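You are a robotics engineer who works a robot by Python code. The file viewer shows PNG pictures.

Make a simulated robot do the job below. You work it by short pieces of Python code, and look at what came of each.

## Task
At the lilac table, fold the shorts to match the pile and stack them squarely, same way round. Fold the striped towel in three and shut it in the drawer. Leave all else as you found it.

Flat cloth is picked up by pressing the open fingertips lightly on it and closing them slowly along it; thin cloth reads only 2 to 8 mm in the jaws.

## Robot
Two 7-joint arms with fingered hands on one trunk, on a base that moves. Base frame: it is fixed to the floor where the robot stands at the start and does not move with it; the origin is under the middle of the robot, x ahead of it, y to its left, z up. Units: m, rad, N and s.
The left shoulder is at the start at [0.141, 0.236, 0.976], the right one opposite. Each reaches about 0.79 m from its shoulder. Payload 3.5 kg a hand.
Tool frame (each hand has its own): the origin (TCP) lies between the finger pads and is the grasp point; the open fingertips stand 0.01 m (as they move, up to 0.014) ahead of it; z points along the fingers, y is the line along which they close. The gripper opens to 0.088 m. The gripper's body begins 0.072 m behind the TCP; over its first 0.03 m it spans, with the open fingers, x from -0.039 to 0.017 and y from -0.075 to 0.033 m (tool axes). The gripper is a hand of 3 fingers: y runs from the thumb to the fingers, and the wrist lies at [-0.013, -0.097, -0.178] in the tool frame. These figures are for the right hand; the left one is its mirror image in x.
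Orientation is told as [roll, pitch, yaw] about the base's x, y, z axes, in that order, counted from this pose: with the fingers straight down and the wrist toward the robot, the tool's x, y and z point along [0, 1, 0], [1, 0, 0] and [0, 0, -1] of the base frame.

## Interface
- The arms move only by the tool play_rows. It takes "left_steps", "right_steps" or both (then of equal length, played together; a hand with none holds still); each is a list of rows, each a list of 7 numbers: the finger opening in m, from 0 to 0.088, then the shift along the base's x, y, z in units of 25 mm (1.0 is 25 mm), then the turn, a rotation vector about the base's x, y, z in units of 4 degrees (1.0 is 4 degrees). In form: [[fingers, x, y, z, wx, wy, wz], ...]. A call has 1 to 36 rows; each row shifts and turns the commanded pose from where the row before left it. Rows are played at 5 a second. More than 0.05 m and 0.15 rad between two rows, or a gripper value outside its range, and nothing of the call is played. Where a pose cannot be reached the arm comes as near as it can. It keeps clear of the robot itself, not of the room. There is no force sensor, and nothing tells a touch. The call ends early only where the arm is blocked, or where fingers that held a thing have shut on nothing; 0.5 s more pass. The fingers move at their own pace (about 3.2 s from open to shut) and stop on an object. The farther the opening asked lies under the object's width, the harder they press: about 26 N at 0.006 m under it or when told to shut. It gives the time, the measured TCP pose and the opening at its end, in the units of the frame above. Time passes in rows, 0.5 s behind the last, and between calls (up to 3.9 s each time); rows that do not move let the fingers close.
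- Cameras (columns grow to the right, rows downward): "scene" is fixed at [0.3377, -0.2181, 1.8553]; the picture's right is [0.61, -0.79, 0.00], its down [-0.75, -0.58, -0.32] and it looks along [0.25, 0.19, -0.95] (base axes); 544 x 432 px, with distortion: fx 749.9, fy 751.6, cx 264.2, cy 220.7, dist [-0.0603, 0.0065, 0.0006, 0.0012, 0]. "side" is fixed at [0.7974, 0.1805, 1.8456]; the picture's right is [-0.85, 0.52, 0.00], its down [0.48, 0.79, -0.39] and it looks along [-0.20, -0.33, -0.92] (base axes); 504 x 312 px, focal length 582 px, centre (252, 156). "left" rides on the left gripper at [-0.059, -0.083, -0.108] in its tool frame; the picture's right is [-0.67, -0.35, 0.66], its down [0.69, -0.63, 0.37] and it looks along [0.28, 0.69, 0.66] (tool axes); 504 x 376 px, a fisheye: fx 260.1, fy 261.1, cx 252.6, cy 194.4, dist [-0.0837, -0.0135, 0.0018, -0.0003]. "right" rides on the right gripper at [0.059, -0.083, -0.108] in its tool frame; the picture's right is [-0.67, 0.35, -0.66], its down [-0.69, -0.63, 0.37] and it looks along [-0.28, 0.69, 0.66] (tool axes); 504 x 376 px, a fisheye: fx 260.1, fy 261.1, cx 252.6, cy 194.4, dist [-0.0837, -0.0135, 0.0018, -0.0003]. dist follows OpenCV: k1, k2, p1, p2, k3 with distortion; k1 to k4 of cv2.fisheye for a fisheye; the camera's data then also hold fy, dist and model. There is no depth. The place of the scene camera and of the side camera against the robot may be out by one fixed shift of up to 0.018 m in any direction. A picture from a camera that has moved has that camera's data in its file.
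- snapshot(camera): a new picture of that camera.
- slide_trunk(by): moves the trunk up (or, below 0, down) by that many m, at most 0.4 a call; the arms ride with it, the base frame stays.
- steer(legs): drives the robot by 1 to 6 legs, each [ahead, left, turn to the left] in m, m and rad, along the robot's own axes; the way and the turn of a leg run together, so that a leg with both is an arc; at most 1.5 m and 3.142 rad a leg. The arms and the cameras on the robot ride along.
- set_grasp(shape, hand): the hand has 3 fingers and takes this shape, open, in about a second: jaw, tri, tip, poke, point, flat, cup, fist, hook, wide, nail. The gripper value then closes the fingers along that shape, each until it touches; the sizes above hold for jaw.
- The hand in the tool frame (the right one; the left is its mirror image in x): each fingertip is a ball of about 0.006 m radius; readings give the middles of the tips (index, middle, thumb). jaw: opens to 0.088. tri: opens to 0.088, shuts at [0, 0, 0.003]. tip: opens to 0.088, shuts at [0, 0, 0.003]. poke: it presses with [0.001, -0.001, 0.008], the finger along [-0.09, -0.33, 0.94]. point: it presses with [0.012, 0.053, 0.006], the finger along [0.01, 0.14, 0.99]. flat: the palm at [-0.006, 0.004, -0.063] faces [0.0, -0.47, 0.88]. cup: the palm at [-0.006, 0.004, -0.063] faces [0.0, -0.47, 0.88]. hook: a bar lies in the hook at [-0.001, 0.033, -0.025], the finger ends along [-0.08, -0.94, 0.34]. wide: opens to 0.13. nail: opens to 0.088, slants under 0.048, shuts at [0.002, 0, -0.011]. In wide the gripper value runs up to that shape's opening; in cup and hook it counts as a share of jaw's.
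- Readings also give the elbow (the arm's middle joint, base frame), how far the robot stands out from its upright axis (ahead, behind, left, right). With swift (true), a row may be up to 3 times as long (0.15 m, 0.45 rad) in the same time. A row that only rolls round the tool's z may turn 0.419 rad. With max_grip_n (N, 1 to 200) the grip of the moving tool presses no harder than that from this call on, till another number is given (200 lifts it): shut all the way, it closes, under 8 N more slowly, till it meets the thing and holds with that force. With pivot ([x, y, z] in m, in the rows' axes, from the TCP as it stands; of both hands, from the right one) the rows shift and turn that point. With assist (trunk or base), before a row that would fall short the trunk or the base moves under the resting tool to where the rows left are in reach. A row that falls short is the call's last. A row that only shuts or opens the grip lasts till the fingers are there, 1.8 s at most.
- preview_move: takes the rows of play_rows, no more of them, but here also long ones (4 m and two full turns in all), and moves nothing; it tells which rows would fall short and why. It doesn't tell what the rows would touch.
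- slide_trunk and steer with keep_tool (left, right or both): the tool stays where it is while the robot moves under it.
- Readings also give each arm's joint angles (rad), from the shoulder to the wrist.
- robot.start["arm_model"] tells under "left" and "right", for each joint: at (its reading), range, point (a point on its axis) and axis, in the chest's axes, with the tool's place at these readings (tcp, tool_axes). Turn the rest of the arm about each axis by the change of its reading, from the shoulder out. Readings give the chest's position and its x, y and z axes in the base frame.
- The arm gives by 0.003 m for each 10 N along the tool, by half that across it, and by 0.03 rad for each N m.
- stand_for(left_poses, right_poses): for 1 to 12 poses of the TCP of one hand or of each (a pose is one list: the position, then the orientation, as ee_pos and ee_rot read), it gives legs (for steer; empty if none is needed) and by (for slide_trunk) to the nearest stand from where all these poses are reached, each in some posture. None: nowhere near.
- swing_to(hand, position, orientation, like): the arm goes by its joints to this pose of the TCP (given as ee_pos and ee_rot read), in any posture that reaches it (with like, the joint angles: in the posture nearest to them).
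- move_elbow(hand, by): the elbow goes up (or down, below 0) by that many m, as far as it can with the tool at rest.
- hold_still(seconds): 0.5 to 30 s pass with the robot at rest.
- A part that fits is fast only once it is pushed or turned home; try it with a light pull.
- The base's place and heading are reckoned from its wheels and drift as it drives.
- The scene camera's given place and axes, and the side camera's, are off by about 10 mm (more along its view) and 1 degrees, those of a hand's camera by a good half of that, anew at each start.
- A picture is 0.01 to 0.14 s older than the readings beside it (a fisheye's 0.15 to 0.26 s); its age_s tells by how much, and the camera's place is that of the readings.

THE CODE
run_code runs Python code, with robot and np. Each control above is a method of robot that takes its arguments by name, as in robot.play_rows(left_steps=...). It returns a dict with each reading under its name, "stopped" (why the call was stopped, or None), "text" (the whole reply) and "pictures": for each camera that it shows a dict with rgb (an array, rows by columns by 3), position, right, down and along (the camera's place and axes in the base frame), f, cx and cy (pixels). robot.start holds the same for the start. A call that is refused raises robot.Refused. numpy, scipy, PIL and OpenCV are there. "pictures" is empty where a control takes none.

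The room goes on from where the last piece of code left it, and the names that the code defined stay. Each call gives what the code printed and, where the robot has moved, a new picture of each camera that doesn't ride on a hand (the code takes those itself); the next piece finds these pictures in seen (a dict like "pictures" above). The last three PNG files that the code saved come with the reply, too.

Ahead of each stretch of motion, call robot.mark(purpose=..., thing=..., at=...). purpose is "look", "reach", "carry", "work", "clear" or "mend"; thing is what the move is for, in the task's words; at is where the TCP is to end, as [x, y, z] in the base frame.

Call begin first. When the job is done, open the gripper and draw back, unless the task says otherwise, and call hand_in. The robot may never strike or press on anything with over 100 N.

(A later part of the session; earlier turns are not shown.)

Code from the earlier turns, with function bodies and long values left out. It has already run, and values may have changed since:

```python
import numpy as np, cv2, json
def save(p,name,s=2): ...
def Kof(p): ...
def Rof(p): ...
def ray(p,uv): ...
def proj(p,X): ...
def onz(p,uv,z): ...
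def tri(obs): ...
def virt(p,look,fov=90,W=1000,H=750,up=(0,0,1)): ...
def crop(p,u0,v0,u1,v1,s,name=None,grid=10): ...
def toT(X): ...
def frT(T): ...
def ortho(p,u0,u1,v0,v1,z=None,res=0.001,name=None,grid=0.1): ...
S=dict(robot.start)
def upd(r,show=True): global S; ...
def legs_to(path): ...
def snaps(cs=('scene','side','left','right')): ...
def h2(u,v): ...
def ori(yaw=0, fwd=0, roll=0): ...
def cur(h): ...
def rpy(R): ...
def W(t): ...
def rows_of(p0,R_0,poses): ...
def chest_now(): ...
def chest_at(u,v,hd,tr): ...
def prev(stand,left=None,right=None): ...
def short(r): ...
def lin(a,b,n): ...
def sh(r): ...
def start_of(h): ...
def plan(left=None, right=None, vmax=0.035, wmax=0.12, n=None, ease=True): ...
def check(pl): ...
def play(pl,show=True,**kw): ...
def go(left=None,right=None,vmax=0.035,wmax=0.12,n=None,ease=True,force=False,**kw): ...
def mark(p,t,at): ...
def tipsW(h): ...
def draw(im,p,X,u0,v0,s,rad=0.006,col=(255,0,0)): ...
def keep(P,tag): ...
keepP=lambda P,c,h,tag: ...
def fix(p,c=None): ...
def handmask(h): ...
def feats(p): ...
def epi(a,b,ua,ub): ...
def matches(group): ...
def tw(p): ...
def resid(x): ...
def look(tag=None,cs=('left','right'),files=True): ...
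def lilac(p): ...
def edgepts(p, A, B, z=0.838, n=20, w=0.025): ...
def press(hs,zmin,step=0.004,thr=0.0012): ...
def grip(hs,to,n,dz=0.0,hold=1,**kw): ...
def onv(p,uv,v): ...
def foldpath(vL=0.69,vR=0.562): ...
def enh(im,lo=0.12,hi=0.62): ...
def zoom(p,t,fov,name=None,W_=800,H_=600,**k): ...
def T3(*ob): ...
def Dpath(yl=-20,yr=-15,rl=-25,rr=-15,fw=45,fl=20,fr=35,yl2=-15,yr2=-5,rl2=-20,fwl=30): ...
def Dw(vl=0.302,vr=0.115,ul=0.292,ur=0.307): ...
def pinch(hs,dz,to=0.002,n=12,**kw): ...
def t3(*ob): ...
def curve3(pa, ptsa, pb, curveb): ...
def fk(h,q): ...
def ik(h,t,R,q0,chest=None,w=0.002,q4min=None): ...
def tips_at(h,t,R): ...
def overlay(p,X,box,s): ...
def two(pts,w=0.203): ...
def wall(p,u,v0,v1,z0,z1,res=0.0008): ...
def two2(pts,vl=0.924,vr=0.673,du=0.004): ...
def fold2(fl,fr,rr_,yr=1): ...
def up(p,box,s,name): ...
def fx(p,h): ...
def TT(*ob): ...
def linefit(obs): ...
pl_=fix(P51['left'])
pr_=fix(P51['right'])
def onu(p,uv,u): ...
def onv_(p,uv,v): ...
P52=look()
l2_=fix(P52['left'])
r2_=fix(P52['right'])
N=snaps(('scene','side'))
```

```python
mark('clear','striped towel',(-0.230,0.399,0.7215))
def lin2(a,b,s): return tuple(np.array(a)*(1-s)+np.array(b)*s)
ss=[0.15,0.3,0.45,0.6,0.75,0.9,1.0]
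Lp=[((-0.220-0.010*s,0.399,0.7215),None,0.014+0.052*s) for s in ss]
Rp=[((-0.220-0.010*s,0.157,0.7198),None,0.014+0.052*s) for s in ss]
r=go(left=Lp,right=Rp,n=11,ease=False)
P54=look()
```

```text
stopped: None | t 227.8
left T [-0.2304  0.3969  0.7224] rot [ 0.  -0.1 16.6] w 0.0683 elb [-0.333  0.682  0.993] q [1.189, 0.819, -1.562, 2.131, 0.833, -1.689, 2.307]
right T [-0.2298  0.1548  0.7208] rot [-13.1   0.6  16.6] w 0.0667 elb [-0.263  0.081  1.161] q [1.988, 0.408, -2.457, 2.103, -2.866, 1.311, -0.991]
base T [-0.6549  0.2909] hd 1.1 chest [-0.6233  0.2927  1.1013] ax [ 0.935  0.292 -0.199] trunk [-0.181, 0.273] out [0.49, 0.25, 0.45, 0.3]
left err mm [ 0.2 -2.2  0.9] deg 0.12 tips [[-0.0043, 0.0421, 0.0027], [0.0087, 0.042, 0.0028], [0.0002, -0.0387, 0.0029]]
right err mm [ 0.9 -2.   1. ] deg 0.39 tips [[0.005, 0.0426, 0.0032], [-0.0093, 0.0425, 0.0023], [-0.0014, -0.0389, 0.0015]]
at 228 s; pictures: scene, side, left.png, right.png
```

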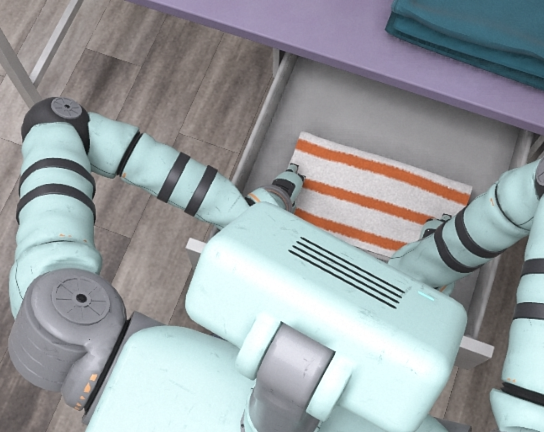

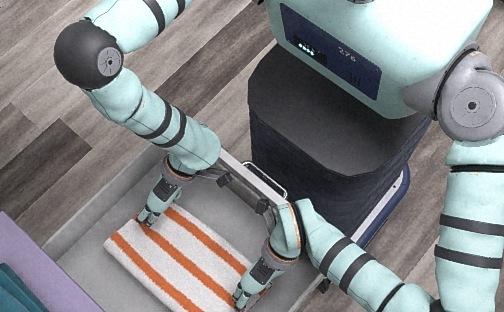

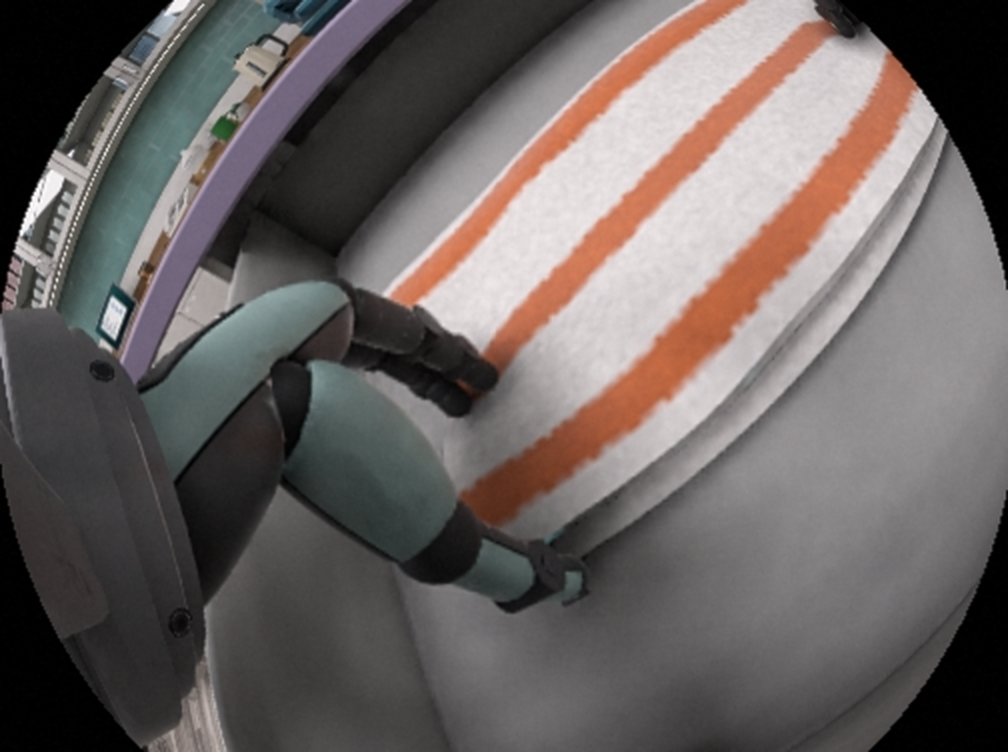

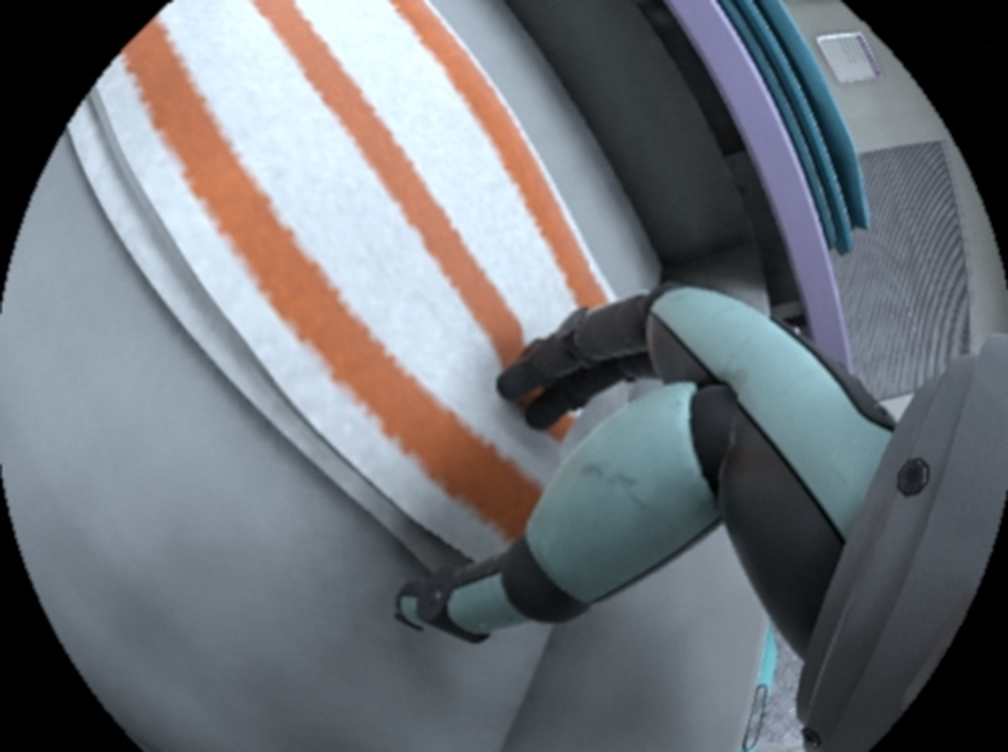

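```python
import itertools
res=[]
for yw,fw,ro,v,z in [(-55,55,0,0.42,0.76),(-65,45,0,0.42,0.76),(-45,45,0,0.44,0.76),(-65,60,0,0.42,0.76),(-55,45,20,0.42,0.76),(-55,45,-20,0.42,0.76),(-75,35,0,0.42,0.76),(-55,60,-30,0.42,0.76),(-55,60,30,0.42,0.76)]:
    Lp=[((-0.22,0.40,0.85),ori(0,0)),((-0.25,0.52,0.86),ori(yw*0.4,fw*0.4,ro*0.4)),((-0.34,0.58,0.83),ori(yw*0.8,fw*0.8,ro*0.8)),((-0.40,0.54,0.78),ori(yw,fw,ro)),((-0.39,v,z),ori(yw,fw,ro)),((-0.2,v,z),ori(yw*0.7,fw,ro*0.7)),((-0.015,v,z),ori(yw*0.4,fw,ro*0.4))]
    print((yw,fw,ro,v,z),sh(prev(None,left=Lp)))
```

```text
(-55, 55, 0, 0.42, 0.76) {'left': 'row 2, 3, 4, 5 (row 2: joint 4 at its end (1 is at the shoulder); short by 0.051 m and 0.227 ra'}
(-65, 45, 0, 0.42, 0.76) OK
(-45, 45, 0, 0.44, 0.76) {'left': 'row 2, 3, 4, 5, 6 (row 2: joint 4 at its end (1 is at the shoulder); short by 0.049 m and 0.175'}
(-65, 60, 0, 0.42, 0.76) {'left': 'row 2, 3 (row 2: joint 4 at its end (1 is at the shoulder); short by 0.047 m and 0.227 rad; ano'}
(-55, 45, 20, 0.42, 0.76) {'left': 'row 2, 3, 4, 5, 6 (row 2: joint 4 at its end (1 is at the shoulder); short by 0.05 m and 0.209 '}
(-55, 45, -20, 0.42, 0.76) OK
(-75, 35, 0, 0.42, 0.76) OK
(-55, 60, -30, 0.42, 0.76) OK
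(-55, 60, 30, 0.42, 0.76) {'left': 'row 2, 3, 4, 5, 6 (row 2: joint 4 at its end (1 is at the shoulder); short by 0.07 m and 0.314 '}
at 228 s; pictures: scene, side
```

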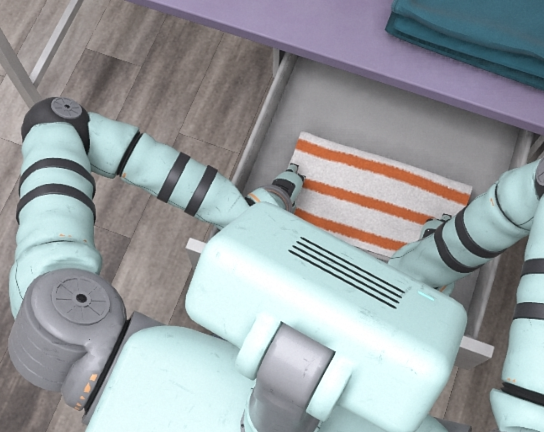

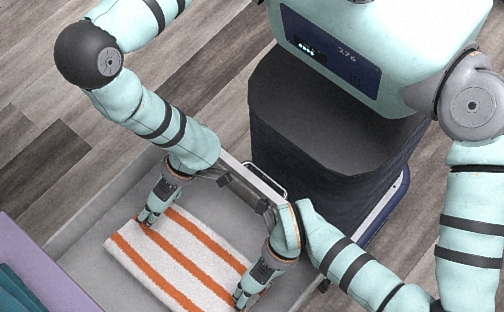

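```python
Lw=[((-0.228,0.399,0.765),ori(0,0),0.066),((-0.222,0.425,0.825),ori(-16,6),0.05),((-0.245,0.51,0.845),ori(-46,24),0.02),((-0.33,0.575,0.815),ori(-66,42),0.0),((-0.40,0.55,0.77),ori(-68,52),0.0),((-0.408,0.48,0.752),ori(-64,56),0.0),((-0.403,0.42,0.75),ori(-60,57),0.0)]
Rw=[((-0.228,0.157,0.765),ori(0,-1,-12),0.066),((-0.222,0.152,0.825),ori(0,0,-9),0.066),((-0.215,0.14,0.875),ori(0,0,-6),0.066),((-0.21,0.125,0.905),ori(0,0,-4),0.066),((-0.208,0.115,0.92),ori(0,0,-3),0.066),((-0.207,0.11,0.925),ori(0,0,-3),0.066),((-0.207,0.11,0.925),ori(0,0,-3),0.066)]
pl=plan(left=Lw,right=Rw,n=26); print(check(pl))
Pw=[((-0.30,0.42,0.75),ori(-50,60),0.0),((-0.17,0.42,0.75),ori(-34,63),0.0),((-0.025,0.42,0.75),ori(-20,65),0.0)]
print(sh(prev(None,left=[(t,R) for t,R,g in Lw+Pw])))
pl2=plan(left=Lw+Pw,n=36); print(check(pl2))
for t,R,g in Lw+Pw:
    X=np.ravel(W(t))
    print(np.round(t,3),'cam',np.round(toT(X+R.apply([-0.059,-0.083,-0.108])).ravel(),3),'wrist',np.round(toT(X+R.apply([0.013,-0.097,-0.178])).ravel(),3),'body',np.round(toT(X+R.apply([0.039,-0.075,-0.072])).ravel(),3),'thumb',np.round(toT(X+R.apply([0,-0.057,-0.02])).ravel(),3))
print(type(pl), (pl.keys() if isinstance(pl,dict) else len(pl)))
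```

```text
{}
OK
{}
[-0.228  0.399  0.765] cam [-0.311  0.34   0.873] wrist [-0.325  0.412  0.943] body [-0.303  0.438  0.837] thumb [-0.285  0.399  0.785]
[-0.222  0.425  0.825] cam [-0.328  0.394  0.924] wrist [-0.329  0.469  0.992] body [-0.29   0.485  0.889] thumb [-0.279  0.441  0.839]
[-0.245  0.51   0.845] cam [-0.371  0.555  0.91 ] wrist [-0.347  0.635  0.968] body [-0.285  0.607  0.88 ] thumb [-0.287  0.553  0.84 ]
[-0.33   0.575  0.815] cam [-0.438  0.673  0.84 ] wrist [-0.396  0.755  0.882] body [-0.337  0.686  0.818] thumb [-0.353  0.626  0.792]
[-0.4   0.55  0.77] cam [-0.506  0.654  0.771] wrist [-0.463  0.74   0.803] body [-0.402  0.66   0.755] thumb [-0.419  0.597  0.737]
[-0.408  0.48   0.752] cam [-0.521  0.576  0.744] wrist [-0.485  0.667  0.771] body [-0.417  0.588  0.73 ] thumb [-0.429  0.524  0.716]
[-0.403  0.42   0.75 ] cam [-0.522  0.508  0.739] wrist [-0.493  0.602  0.766] body [-0.42   0.527  0.726] thumb [-0.427  0.461  0.713]
[-0.3   0.42  0.75] cam [-0.432  0.486  0.732] wrist [-0.42   0.584  0.755] body [-0.334  0.522  0.721] thumb [-0.329  0.455  0.711]
[-0.17  0.42  0.75] cam [-0.314  0.446  0.725] wrist [-0.331  0.544  0.744] body [-0.23   0.507  0.716] thumb [-0.206  0.444  0.708]
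[-0.025  0.42   0.75 ] cam [-0.17  0.41  0.72] wrist [-0.211  0.501  0.737] body [-0.103  0.49   0.712] thumb [-0.065  0.434  0.707]
<class 'dict'> dict_keys(['left', 'right'])
at 228 s; pictures: scene, side
```

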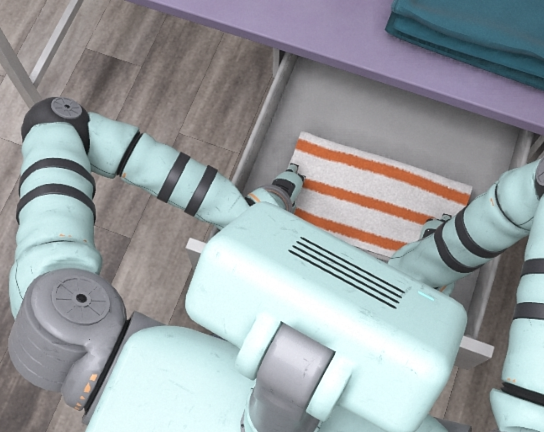

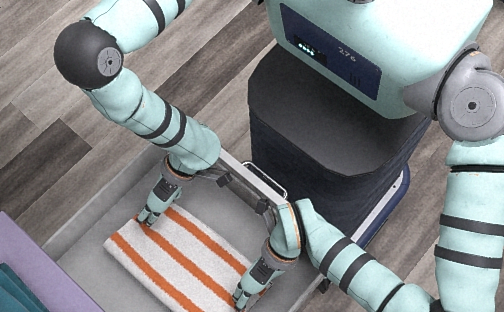

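```python
mark('clear','striped towel',(-0.222,0.425,0.828))
r=go(left=[((-0.230,0.399,0.765),ori(0,0),0.066),((-0.222,0.42,0.828),ori(-12,4),0.066)],
     right=[((-0.229,0.157,0.775),ori(0,-1,-12),0.066),((-0.215,0.14,0.885),ori(0,0,-7),0.066)],n=7)
P55=look()
```

```text
stopped: None | t 229.7
left T [-0.2225  0.4182  0.8281] rot [ 0.3 -3.9  4.6] w 0.0653 elb [-0.346  0.73   1.072] q [1.347, 1.086, -1.461, 2.381, 0.941, -1.553, 2.04]
right T [-0.2155  0.1385  0.8845] rot [-7.   0.2 16.8] w 0.065 elb [-0.33  -0.029  1.292] q [2.372, 0.895, -2.36, 2.391, -2.616, 1.166, -1.292]
base T [-0.6549  0.2909] hd 1.1 chest [-0.6229  0.2924  1.1017] ax [ 0.935  0.292 -0.199] trunk [-0.181, 0.273] out [0.5, 0.25, 0.5, 0.39]
left err mm [ 0.  -1.9  0.1] deg 0.3 tips [[-0.0059, 0.0386, 0.0032], [0.0101, 0.0385, 0.003], [0.0002, -0.0387, 0.0029]]
right err mm [-0.1 -1.5 -0.5] deg 0.25 tips [[0.0049, 0.0389, 0.0033], [-0.0088, 0.0393, 0.0031], [-0.0014, -0.0389, 0.0015]]
at 230 s; pictures: scene, side, left.png, right.png
```

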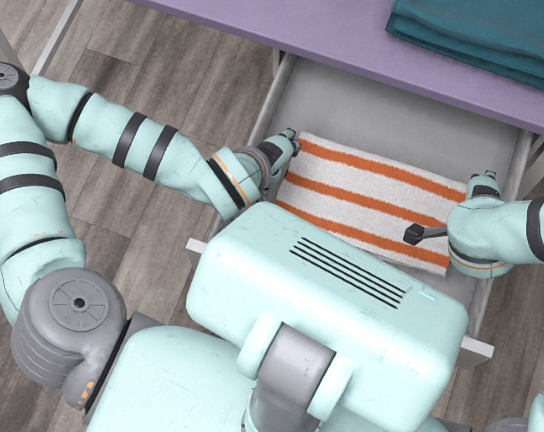

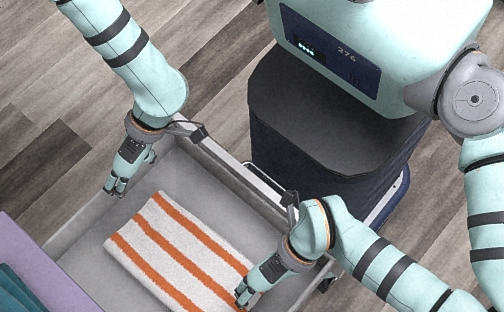

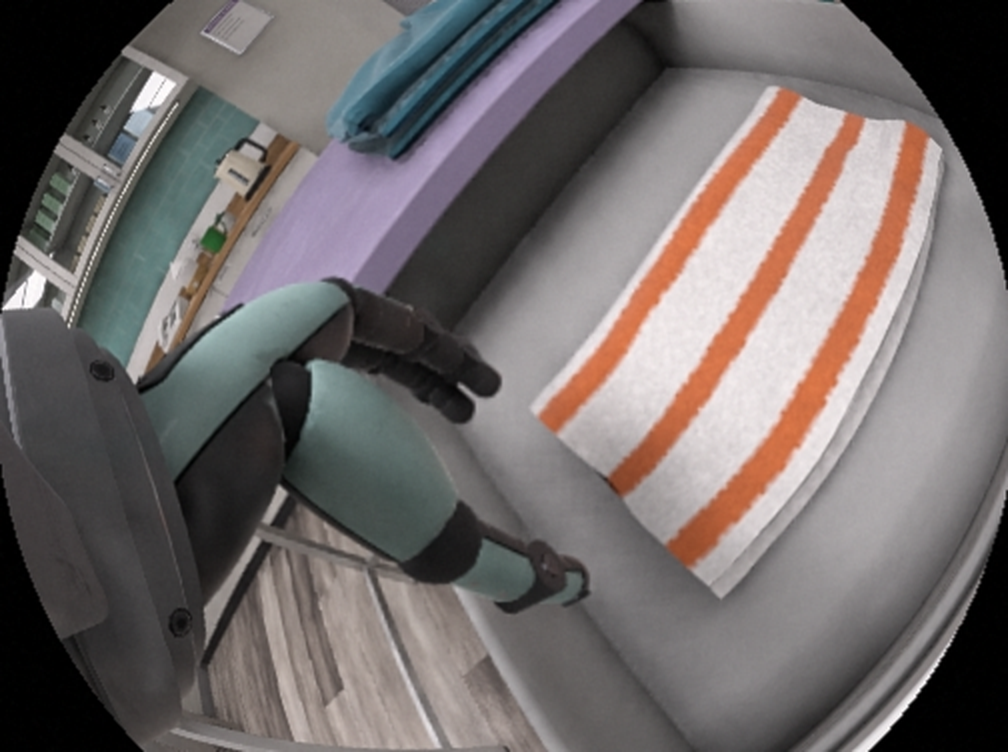

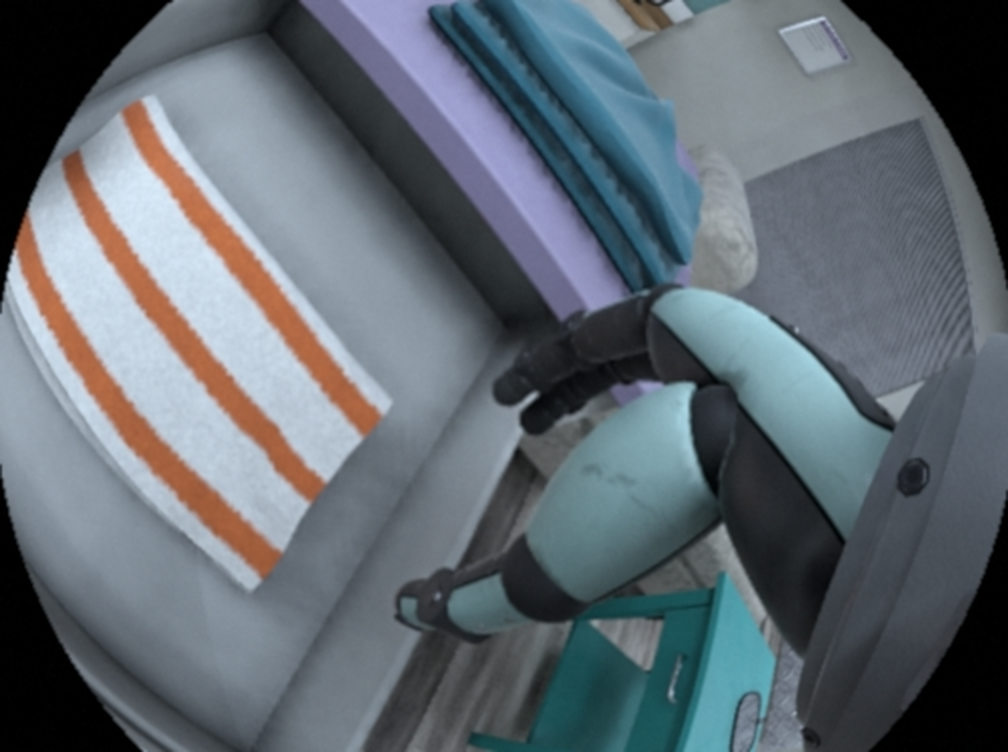

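```python
a=fix(P55['left']); b=fix(P55['right'])
print('far-left',TT((a,h2(531,408)),(b,h2(156,97))),'far-right',TT((a,h2(775,87)),(b,h2(392,405))),'near-right',TT((a,h2(942,152)),(b,h2(250,592))))
print('near-left',np.round(toT(onz(a,h2(722,598),0.71)),3))
Lw=[((-0.245,0.51,0.848),ori(-46,24),0.045),((-0.33,0.575,0.815),ori(-66,42),0.02),((-0.40,0.55,0.77),ori(-68,52),0.0),((-0.408,0.48,0.752),ori(-64,56),0.0),((-0.403,0.42,0.75),ori(-60,57),0.0)]
mark('reach','drawer',(-0.403,0.42,0.75))
r=go(left=Lw,n=18)
P56=look(cs=('left',))
```

```text
far-left (array([-0.0942,  0.4196,  0.7235]), [[0.5, 0.1], [0.2, -0.4]]) far-right (array([-0.1026,  0.1224,  0.7267]), [[-0.7, -0.2], [-0.4, 0.7]]) near-right (array([-0.2524,  0.1255,  0.7118]), [[1.0, 0.4], [0.5, -1.4]])
near-left [[-0.259  0.42   0.71 ]]
stopped: None | t 233.8
left T [-0.4038  0.4179  0.7509] rot [ -0.5 -57.1 -43. ] w 0.0 elb [-0.734  0.703  0.889] q [-0.414, 0.66, -0.353, 2.059, -0.894, 0.834, 0.724]
right T [-0.2152  0.1385  0.8848] rot [-7.   0.2 16.8] w 0.065 elb [-0.33  -0.029  1.292] q [2.374, 0.897, -2.361, 2.386, -2.611, 1.161, -1.297]
base T [-0.6549  0.2909] hd 1.1 chest [-0.6242  0.2925  1.1013] ax [ 0.936  0.292 -0.198] trunk [-0.181, 0.273] out [0.5, 0.25, 0.49, 0.39]
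left err mm [-0.2 -2.3  0.9] deg 0.31 tips [[-0.0048, -0.0002, 0.003], [0.0083, 0.0012, 0.0029], [0.0013, -0.0066, 0.0035]]
at 234 s; pictures: scene, side, left.png
```

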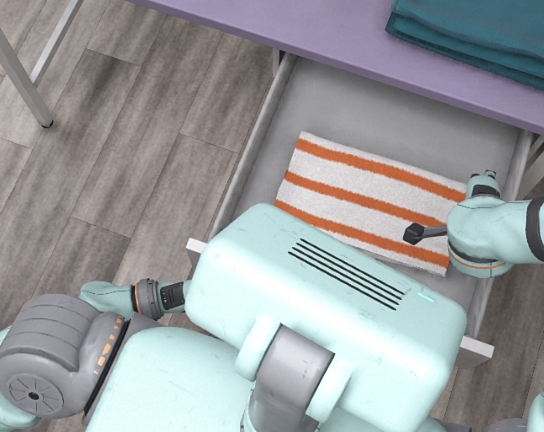

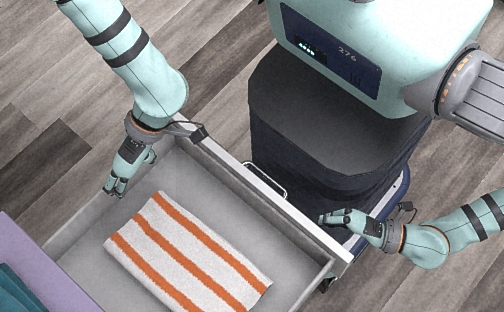

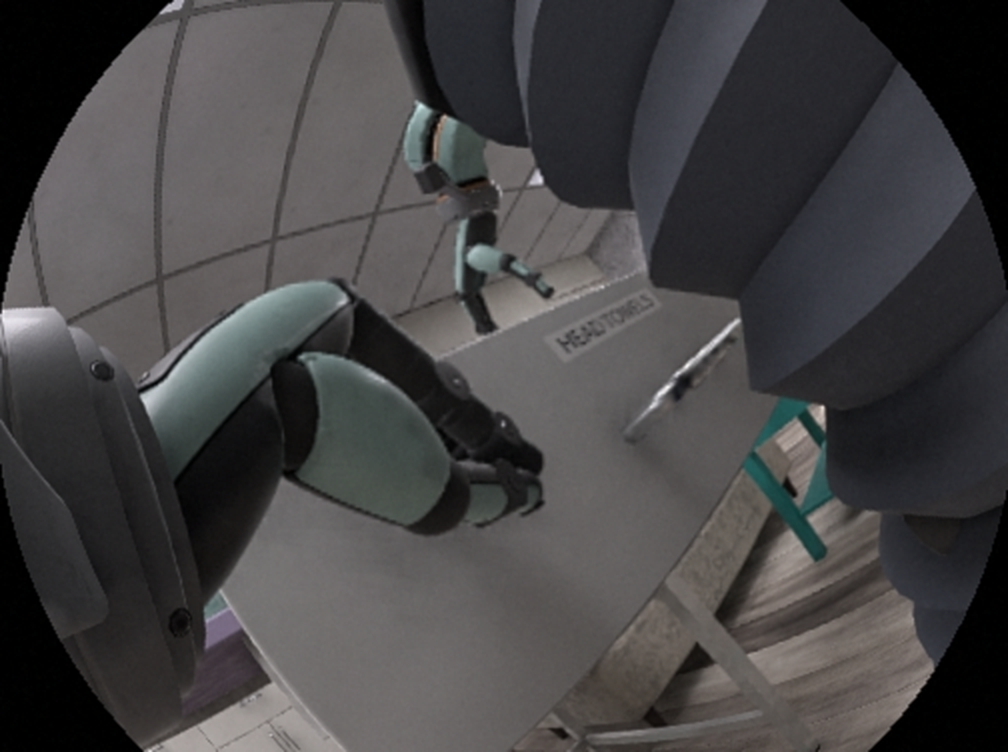

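```python
mark('work','drawer',(-0.028,0.42,0.75))
r=go(left=[((-0.370,0.42,0.75),ori(-56,58),0.0)],n=5)
P57=look(cs=('left',))
```

```text
stopped: None | t 235.2
left T [-0.3747  0.4169  0.7511] rot [  0.5 -58.3 -39.9] w 0.0 elb [-0.726  0.687  0.872] q [-0.368, 0.588, -0.328, 2.025, -0.904, 0.798, 0.756]
right T [-0.2162  0.1381  0.8851] rot [-7.   0.1 16.8] w 0.065 elb [-0.329 -0.028  1.291] q [2.37, 0.895, -2.361, 2.381, -2.611, 1.159, -1.297]
base T [-0.655   0.2908] hd 1.1 chest [-0.6269  0.2922  1.1017] ax [ 0.936  0.293 -0.196] trunk [-0.181, 0.273] out [0.5, 0.26, 0.47, 0.39]
left err mm [-3.6 -4.3  1.1] deg 0.43 tips [[-0.0052, 0.001, 0.0026], [0.008, -0.001, 0.002], [0.0007, -0.0073, 0.001]]
at 235 s; pictures: scene, side, left.png
```

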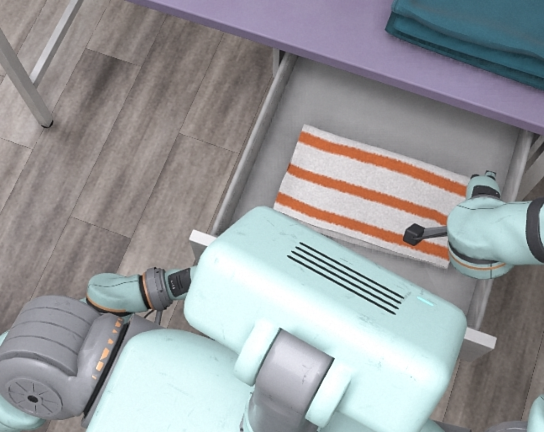

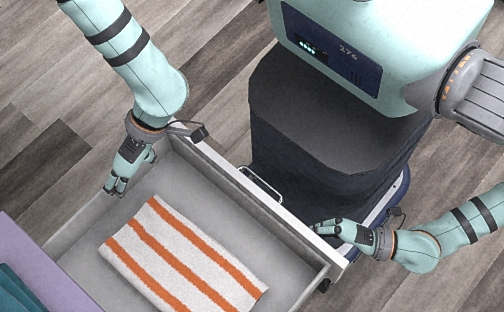

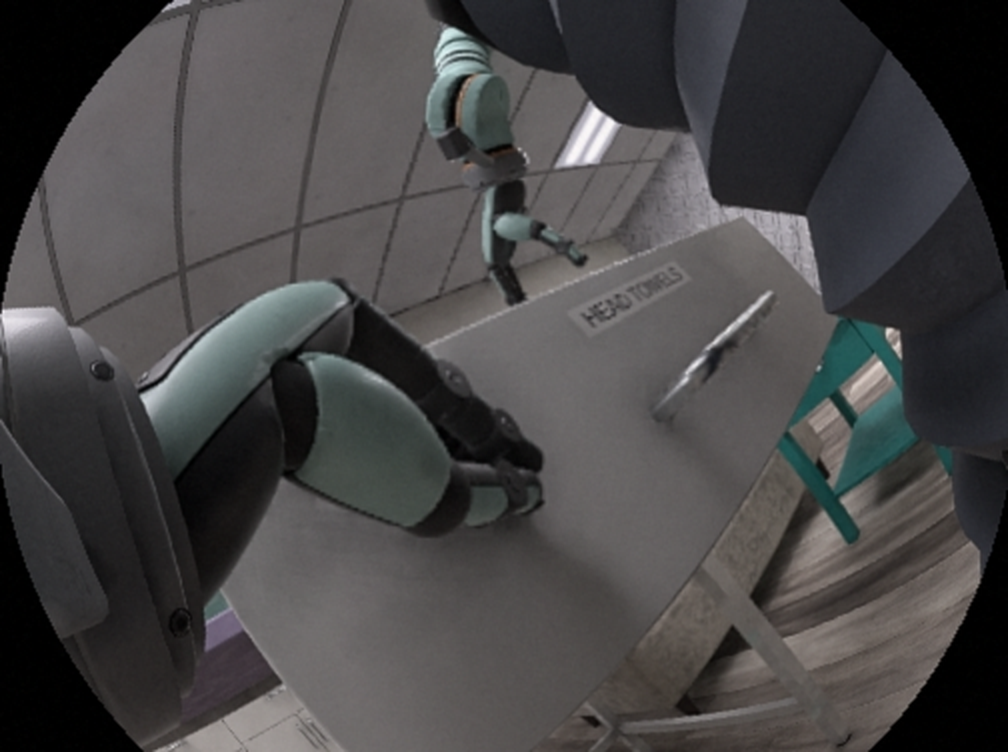

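```python
mark('work','drawer',(-0.028,0.42,0.75))
r=go(left=[((-0.29,0.42,0.75),ori(-47,60),0.0),((-0.17,0.42,0.748),ori(-33,63),0.0),((-0.048,0.42,0.746),ori(-20,66),0.0)],n=19)
P58=look()
```

```text
stopped: None | t 239.5
left T [-0.0536  0.4155  0.7472] rot [ -0.3 -66.1  -3.2] w 0.0 elb [-0.518  0.52   0.8  ] q [0.34, -0.023, 0.017, 1.306, -0.803, 0.527, 0.52]
right T [-0.2161  0.1375  0.8852] rot [-6.9  0.1 16.8] w 0.065 elb [-0.33  -0.029  1.292] q [2.372, 0.895, -2.361, 2.384, -2.611, 1.161, -1.295]
base T [-0.6549  0.2909] hd 1.1 chest [-0.6259  0.2912  1.1016] ax [ 0.936  0.293 -0.197] trunk [-0.181, 0.273] out [0.62, 0.25, 0.3, 0.4]
left err mm [-4.1 -5.9  1.2] deg 0.18 tips [[-0.0055, 0.0004, 0.0026], [0.0094, -0.0042, 0.0003], [-0.0005, -0.0079, 0.0016]]
at 239 s; pictures: scene, side, left.png, right.png
```

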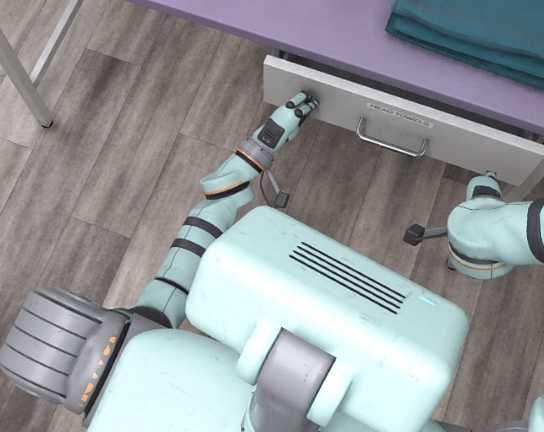

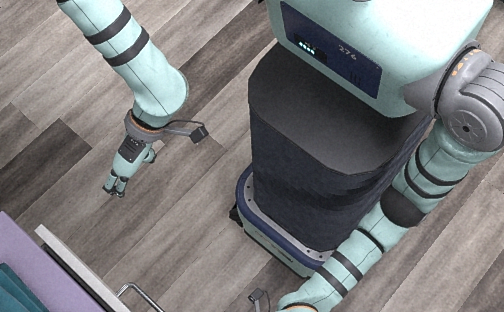

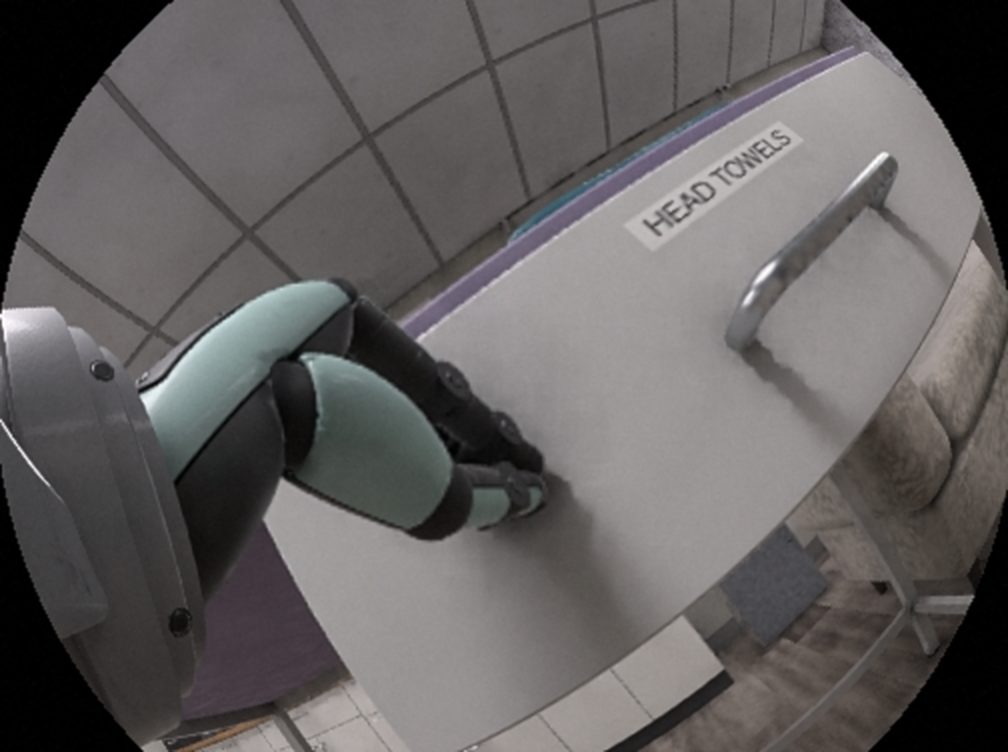

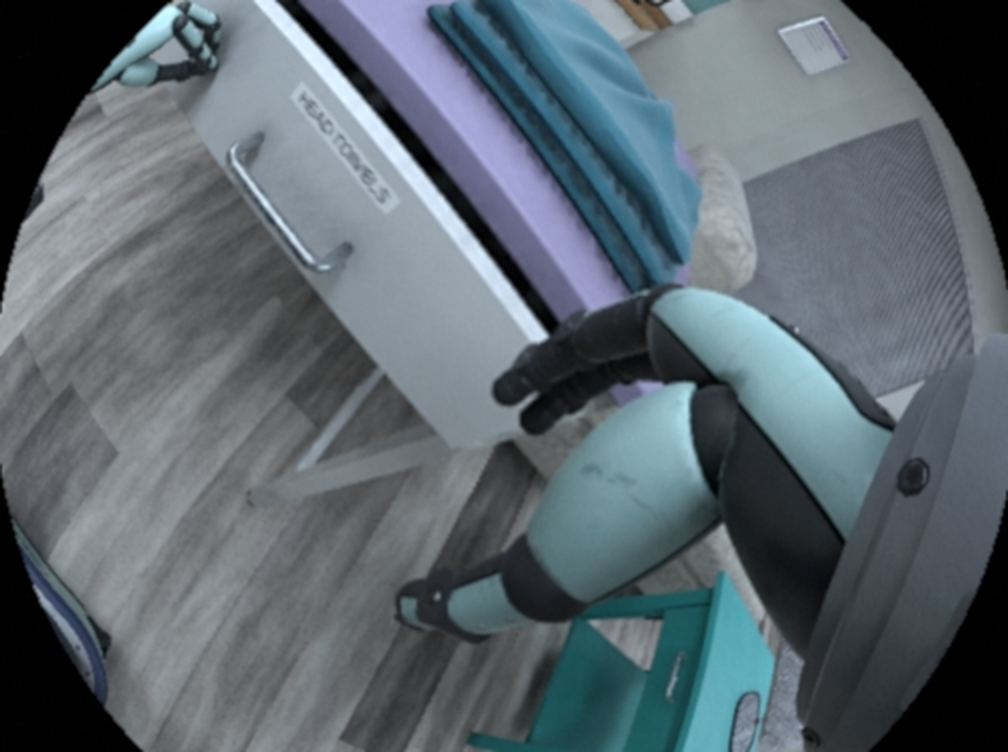

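```python
N=snaps(('scene','side'))
crop(N['scene'],240,25,340,125,9,name='a.png',grid=10)
crop(N['side'],0,200,130,312,8,name='b.png',grid=10)
print('open  TL outer',np.round(toT(onz(N['scene'],(186.5,248),0.807)),4))
print('now   TL outer',np.round(toT(onz(N['scene'],(263.5,63),0.807)),4), 'BL outer',np.round(toT(onz(N['scene'],(263,101),0.678)),4))
print('table edge',np.round(toT(onz(N['scene'],(300,48),0.8415)),4))
```

```text
open  TL outer [[-0.373  0.515  0.807]]
now   TL outer [[-0.0473  0.5212  0.807 ]] BL outer [[-0.0477  0.522   0.678 ]]
table edge [[-0.021   0.4707  0.8415]]
at 239 s; pictures: a.png, b.png
```

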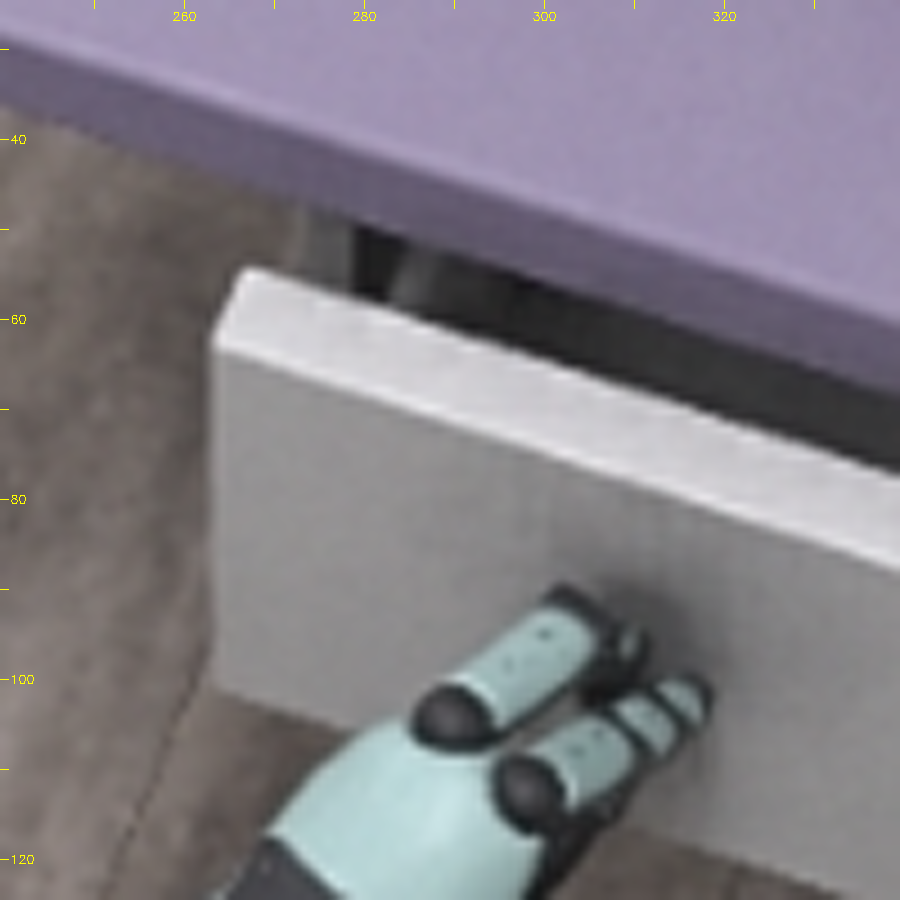

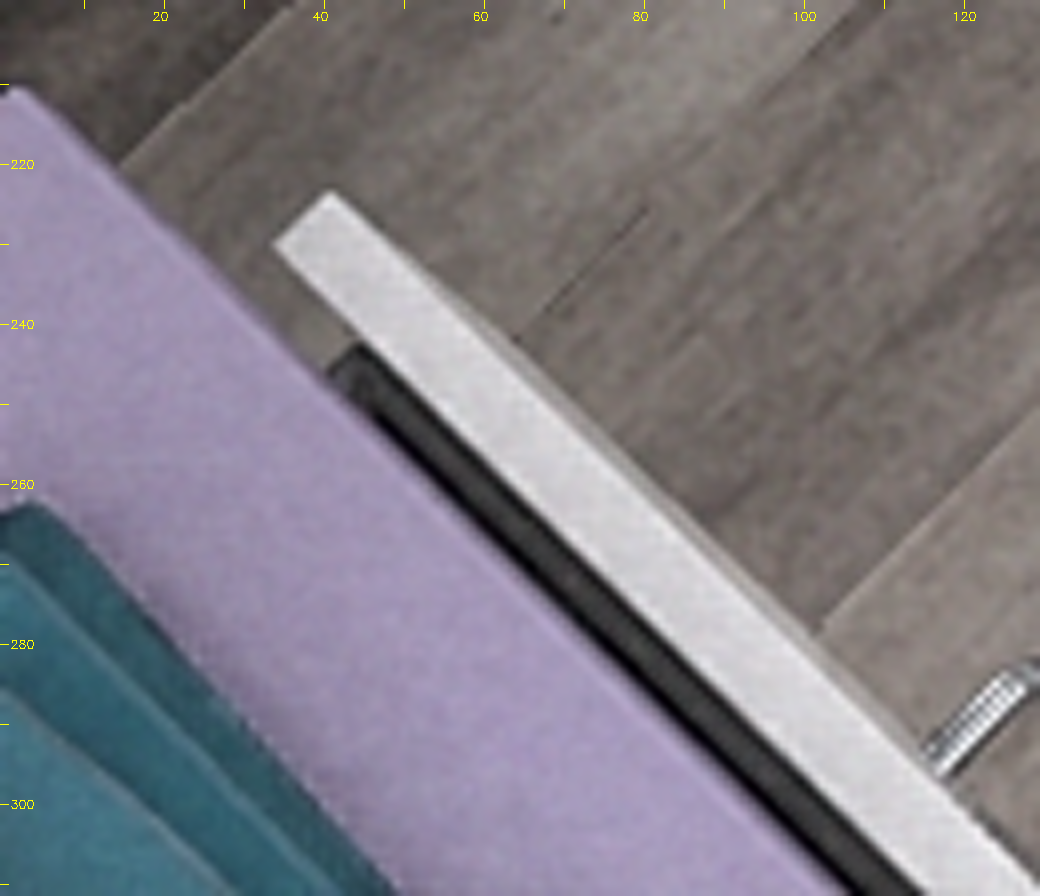

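```python
mark('work','drawer',(-0.018,0.42,0.746))
r=go(left=[((-0.012,0.42,0.746),ori(-20,66),0.0)],n=6)
P59=look()
N=snaps(('scene','side'))
crop(N['scene'],240,25,340,125,9,name='a.png',grid=10)
print(np.round(toT(S['left_ee_pos']),4))
```

```text
stopped: None | t 241.2
left T [-0.0206  0.4154  0.7479] rot [ -0.3 -66.1  -3.1] w 0.0 elb [-0.481  0.517  0.81 ] q [0.464, -0.019, 0.066, 1.15, -0.784, 0.567, 0.473]
right T [-0.2169  0.1375  0.8854] rot [-6.9  0.1 16.8] w 0.065 elb [-0.329 -0.029  1.291] q [2.37, 0.895, -2.361, 2.381, -2.611, 1.157, -1.297]
base T [-0.6551  0.2909] hd 1.1 chest [-0.6276  0.2912  1.1017] ax [ 0.936  0.293 -0.195] trunk [-0.181, 0.273] out [0.65, 0.25, 0.3, 0.4]
left err mm [-6.9 -6.9  1.9] deg 0.17 tips [[-0.0051, -0.0024, 0.002], [0.0093, -0.0067, -0.0015], [-0.0001, -0.0087, 0.0023]]
[[-0.0206  0.4154  0.7479]]
at 241 s; pictures: scene, side, left.png, right.png, a.png
```

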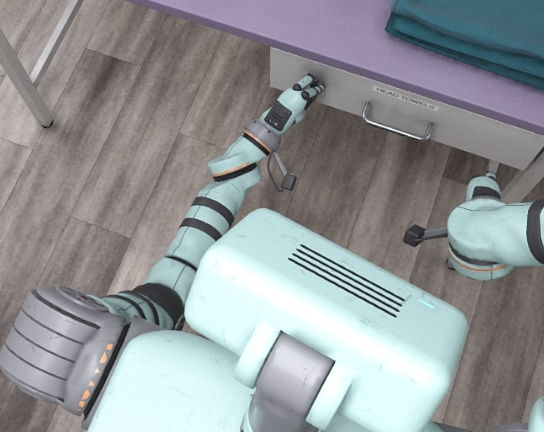

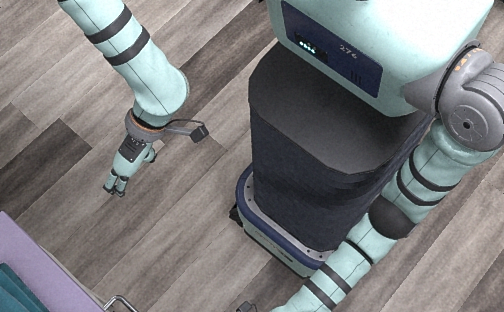

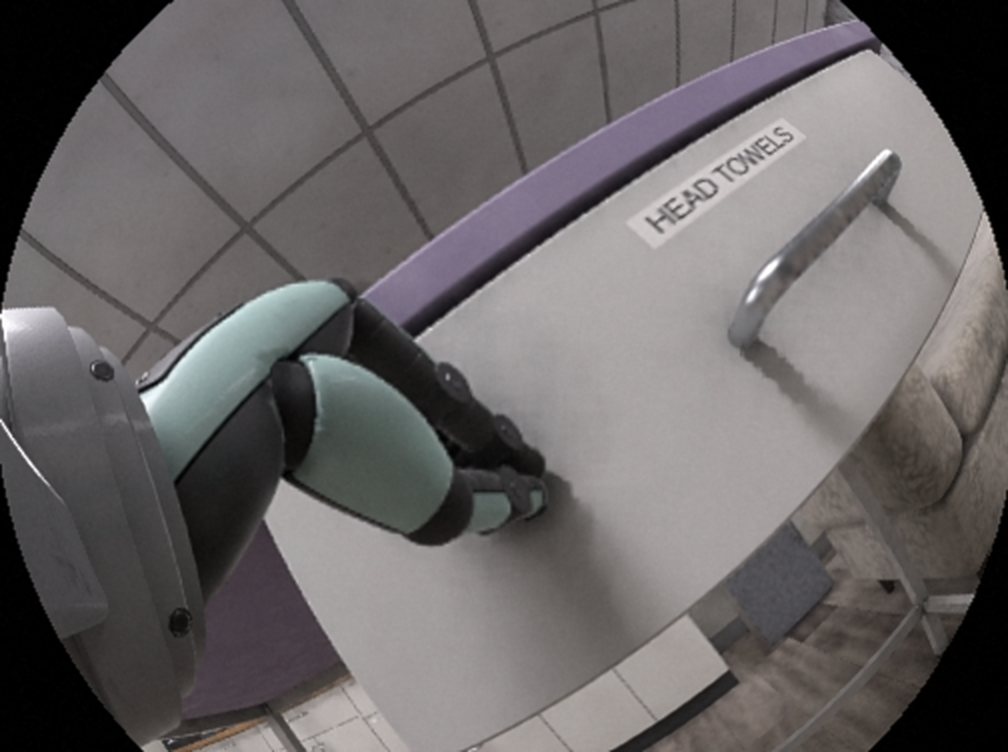

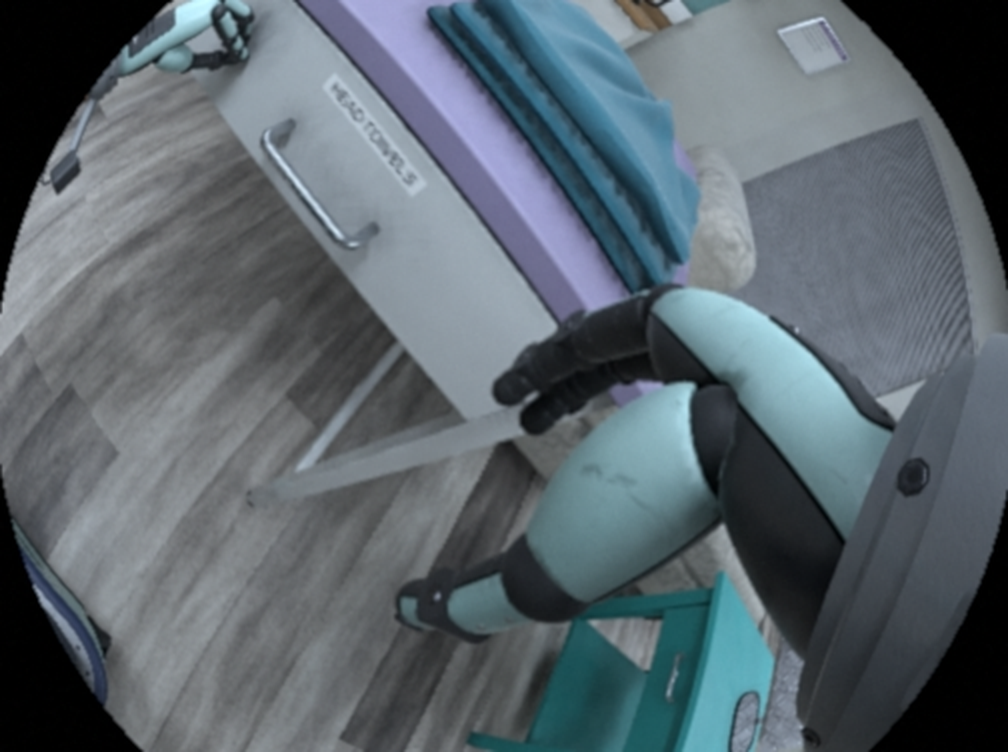

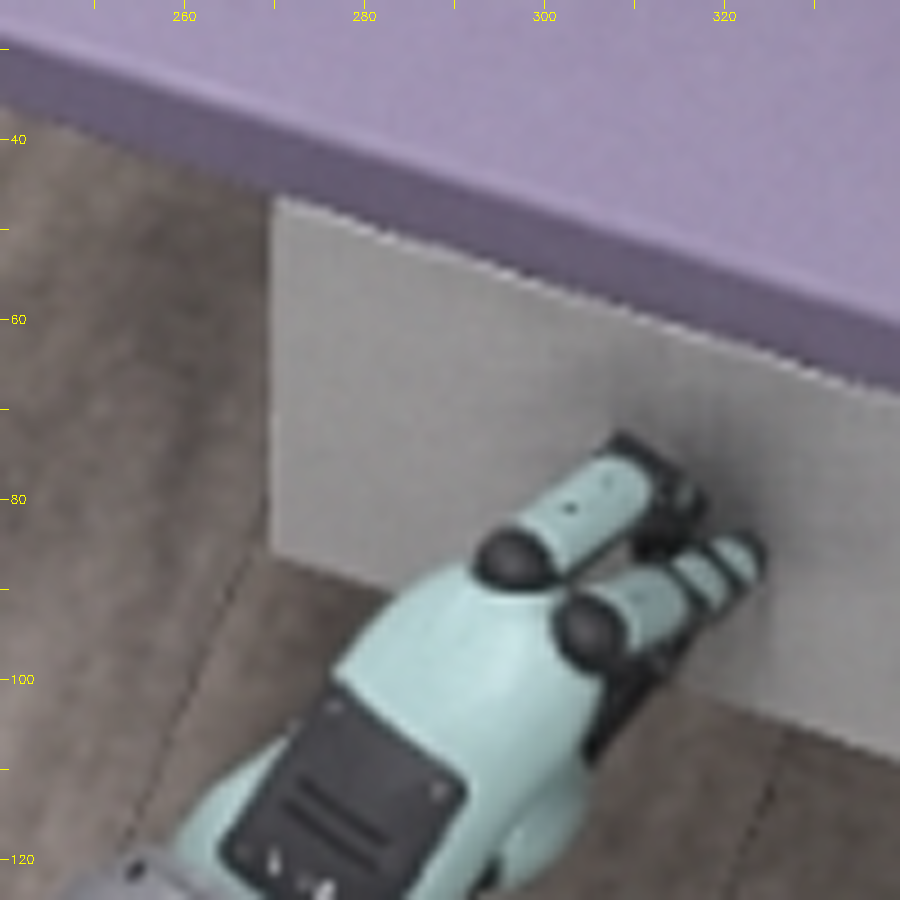

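```python
A0=N['scene']['rgb'].copy()
mark('work','drawer',(-0.018,0.42,0.746))
r=go(left=[((-0.006,0.42,0.746),ori(-20,66),0.0)],n=3)
N=snaps(('scene','side'))
A1=N['scene']['rgb']
def shift(a,b,box):
    x0,y0,x1,y1=box
    g=lambda im: cv2.cvtColor(np.ascontiguousarray(im[y0:y1,x0:x1]),cv2.COLOR_RGB2GRAY).astype(np.float32)
    w=np.eye(2,3,dtype=np.float32)
    cc,w=cv2.findTransformECC(g(a),g(b),w,cv2.MOTION_TRANSLATION)
    return np.round(w[:,2],2),round(cc,3)
print('handle shift px',shift(A0,A1,(355,98,440,140)))
print('BL outer',np.round(toT(onz(N['scene'],(269.7,86),0.678)),4))
crop(N['scene'],240,25,340,125,9,name='a.png',grid=10)
```

```text
stopped: None | t 242.3
left T [-0.0195  0.415   0.7491] rot [ -0.5 -66.2  -3. ] w 0.0 elb [-0.478  0.517  0.811] q [0.475, -0.019, 0.068, 1.138, -0.782, 0.571, 0.471]
right T [-0.2184  0.1373  0.8861] rot [-6.9 -0.1 16.8] w 0.065 elb [-0.329 -0.029  1.291] q [2.37, 0.895, -2.361, 2.381, -2.611, 1.159, -1.297]
base T [-0.6551  0.2909] hd 1.1 chest [-0.6295  0.2911  1.1017] ax [ 0.936  0.293 -0.193] trunk [-0.181, 0.273] out [0.65, 0.26, 0.3, 0.4]
left err mm [-11.5  -8.7   3.1] deg 0.28 tips [[-0.005, -0.0041, 0.0012], [0.0084, -0.0068, -0.0016], [-0.0008, -0.0108, 0.0021]]
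handle shift px (array([-0.01, -0.01], dtype=float32), 1.0)
BL outer [[-0.0159  0.5217  0.678 ]]
at 242 s; pictures: scene, side, a.png
```

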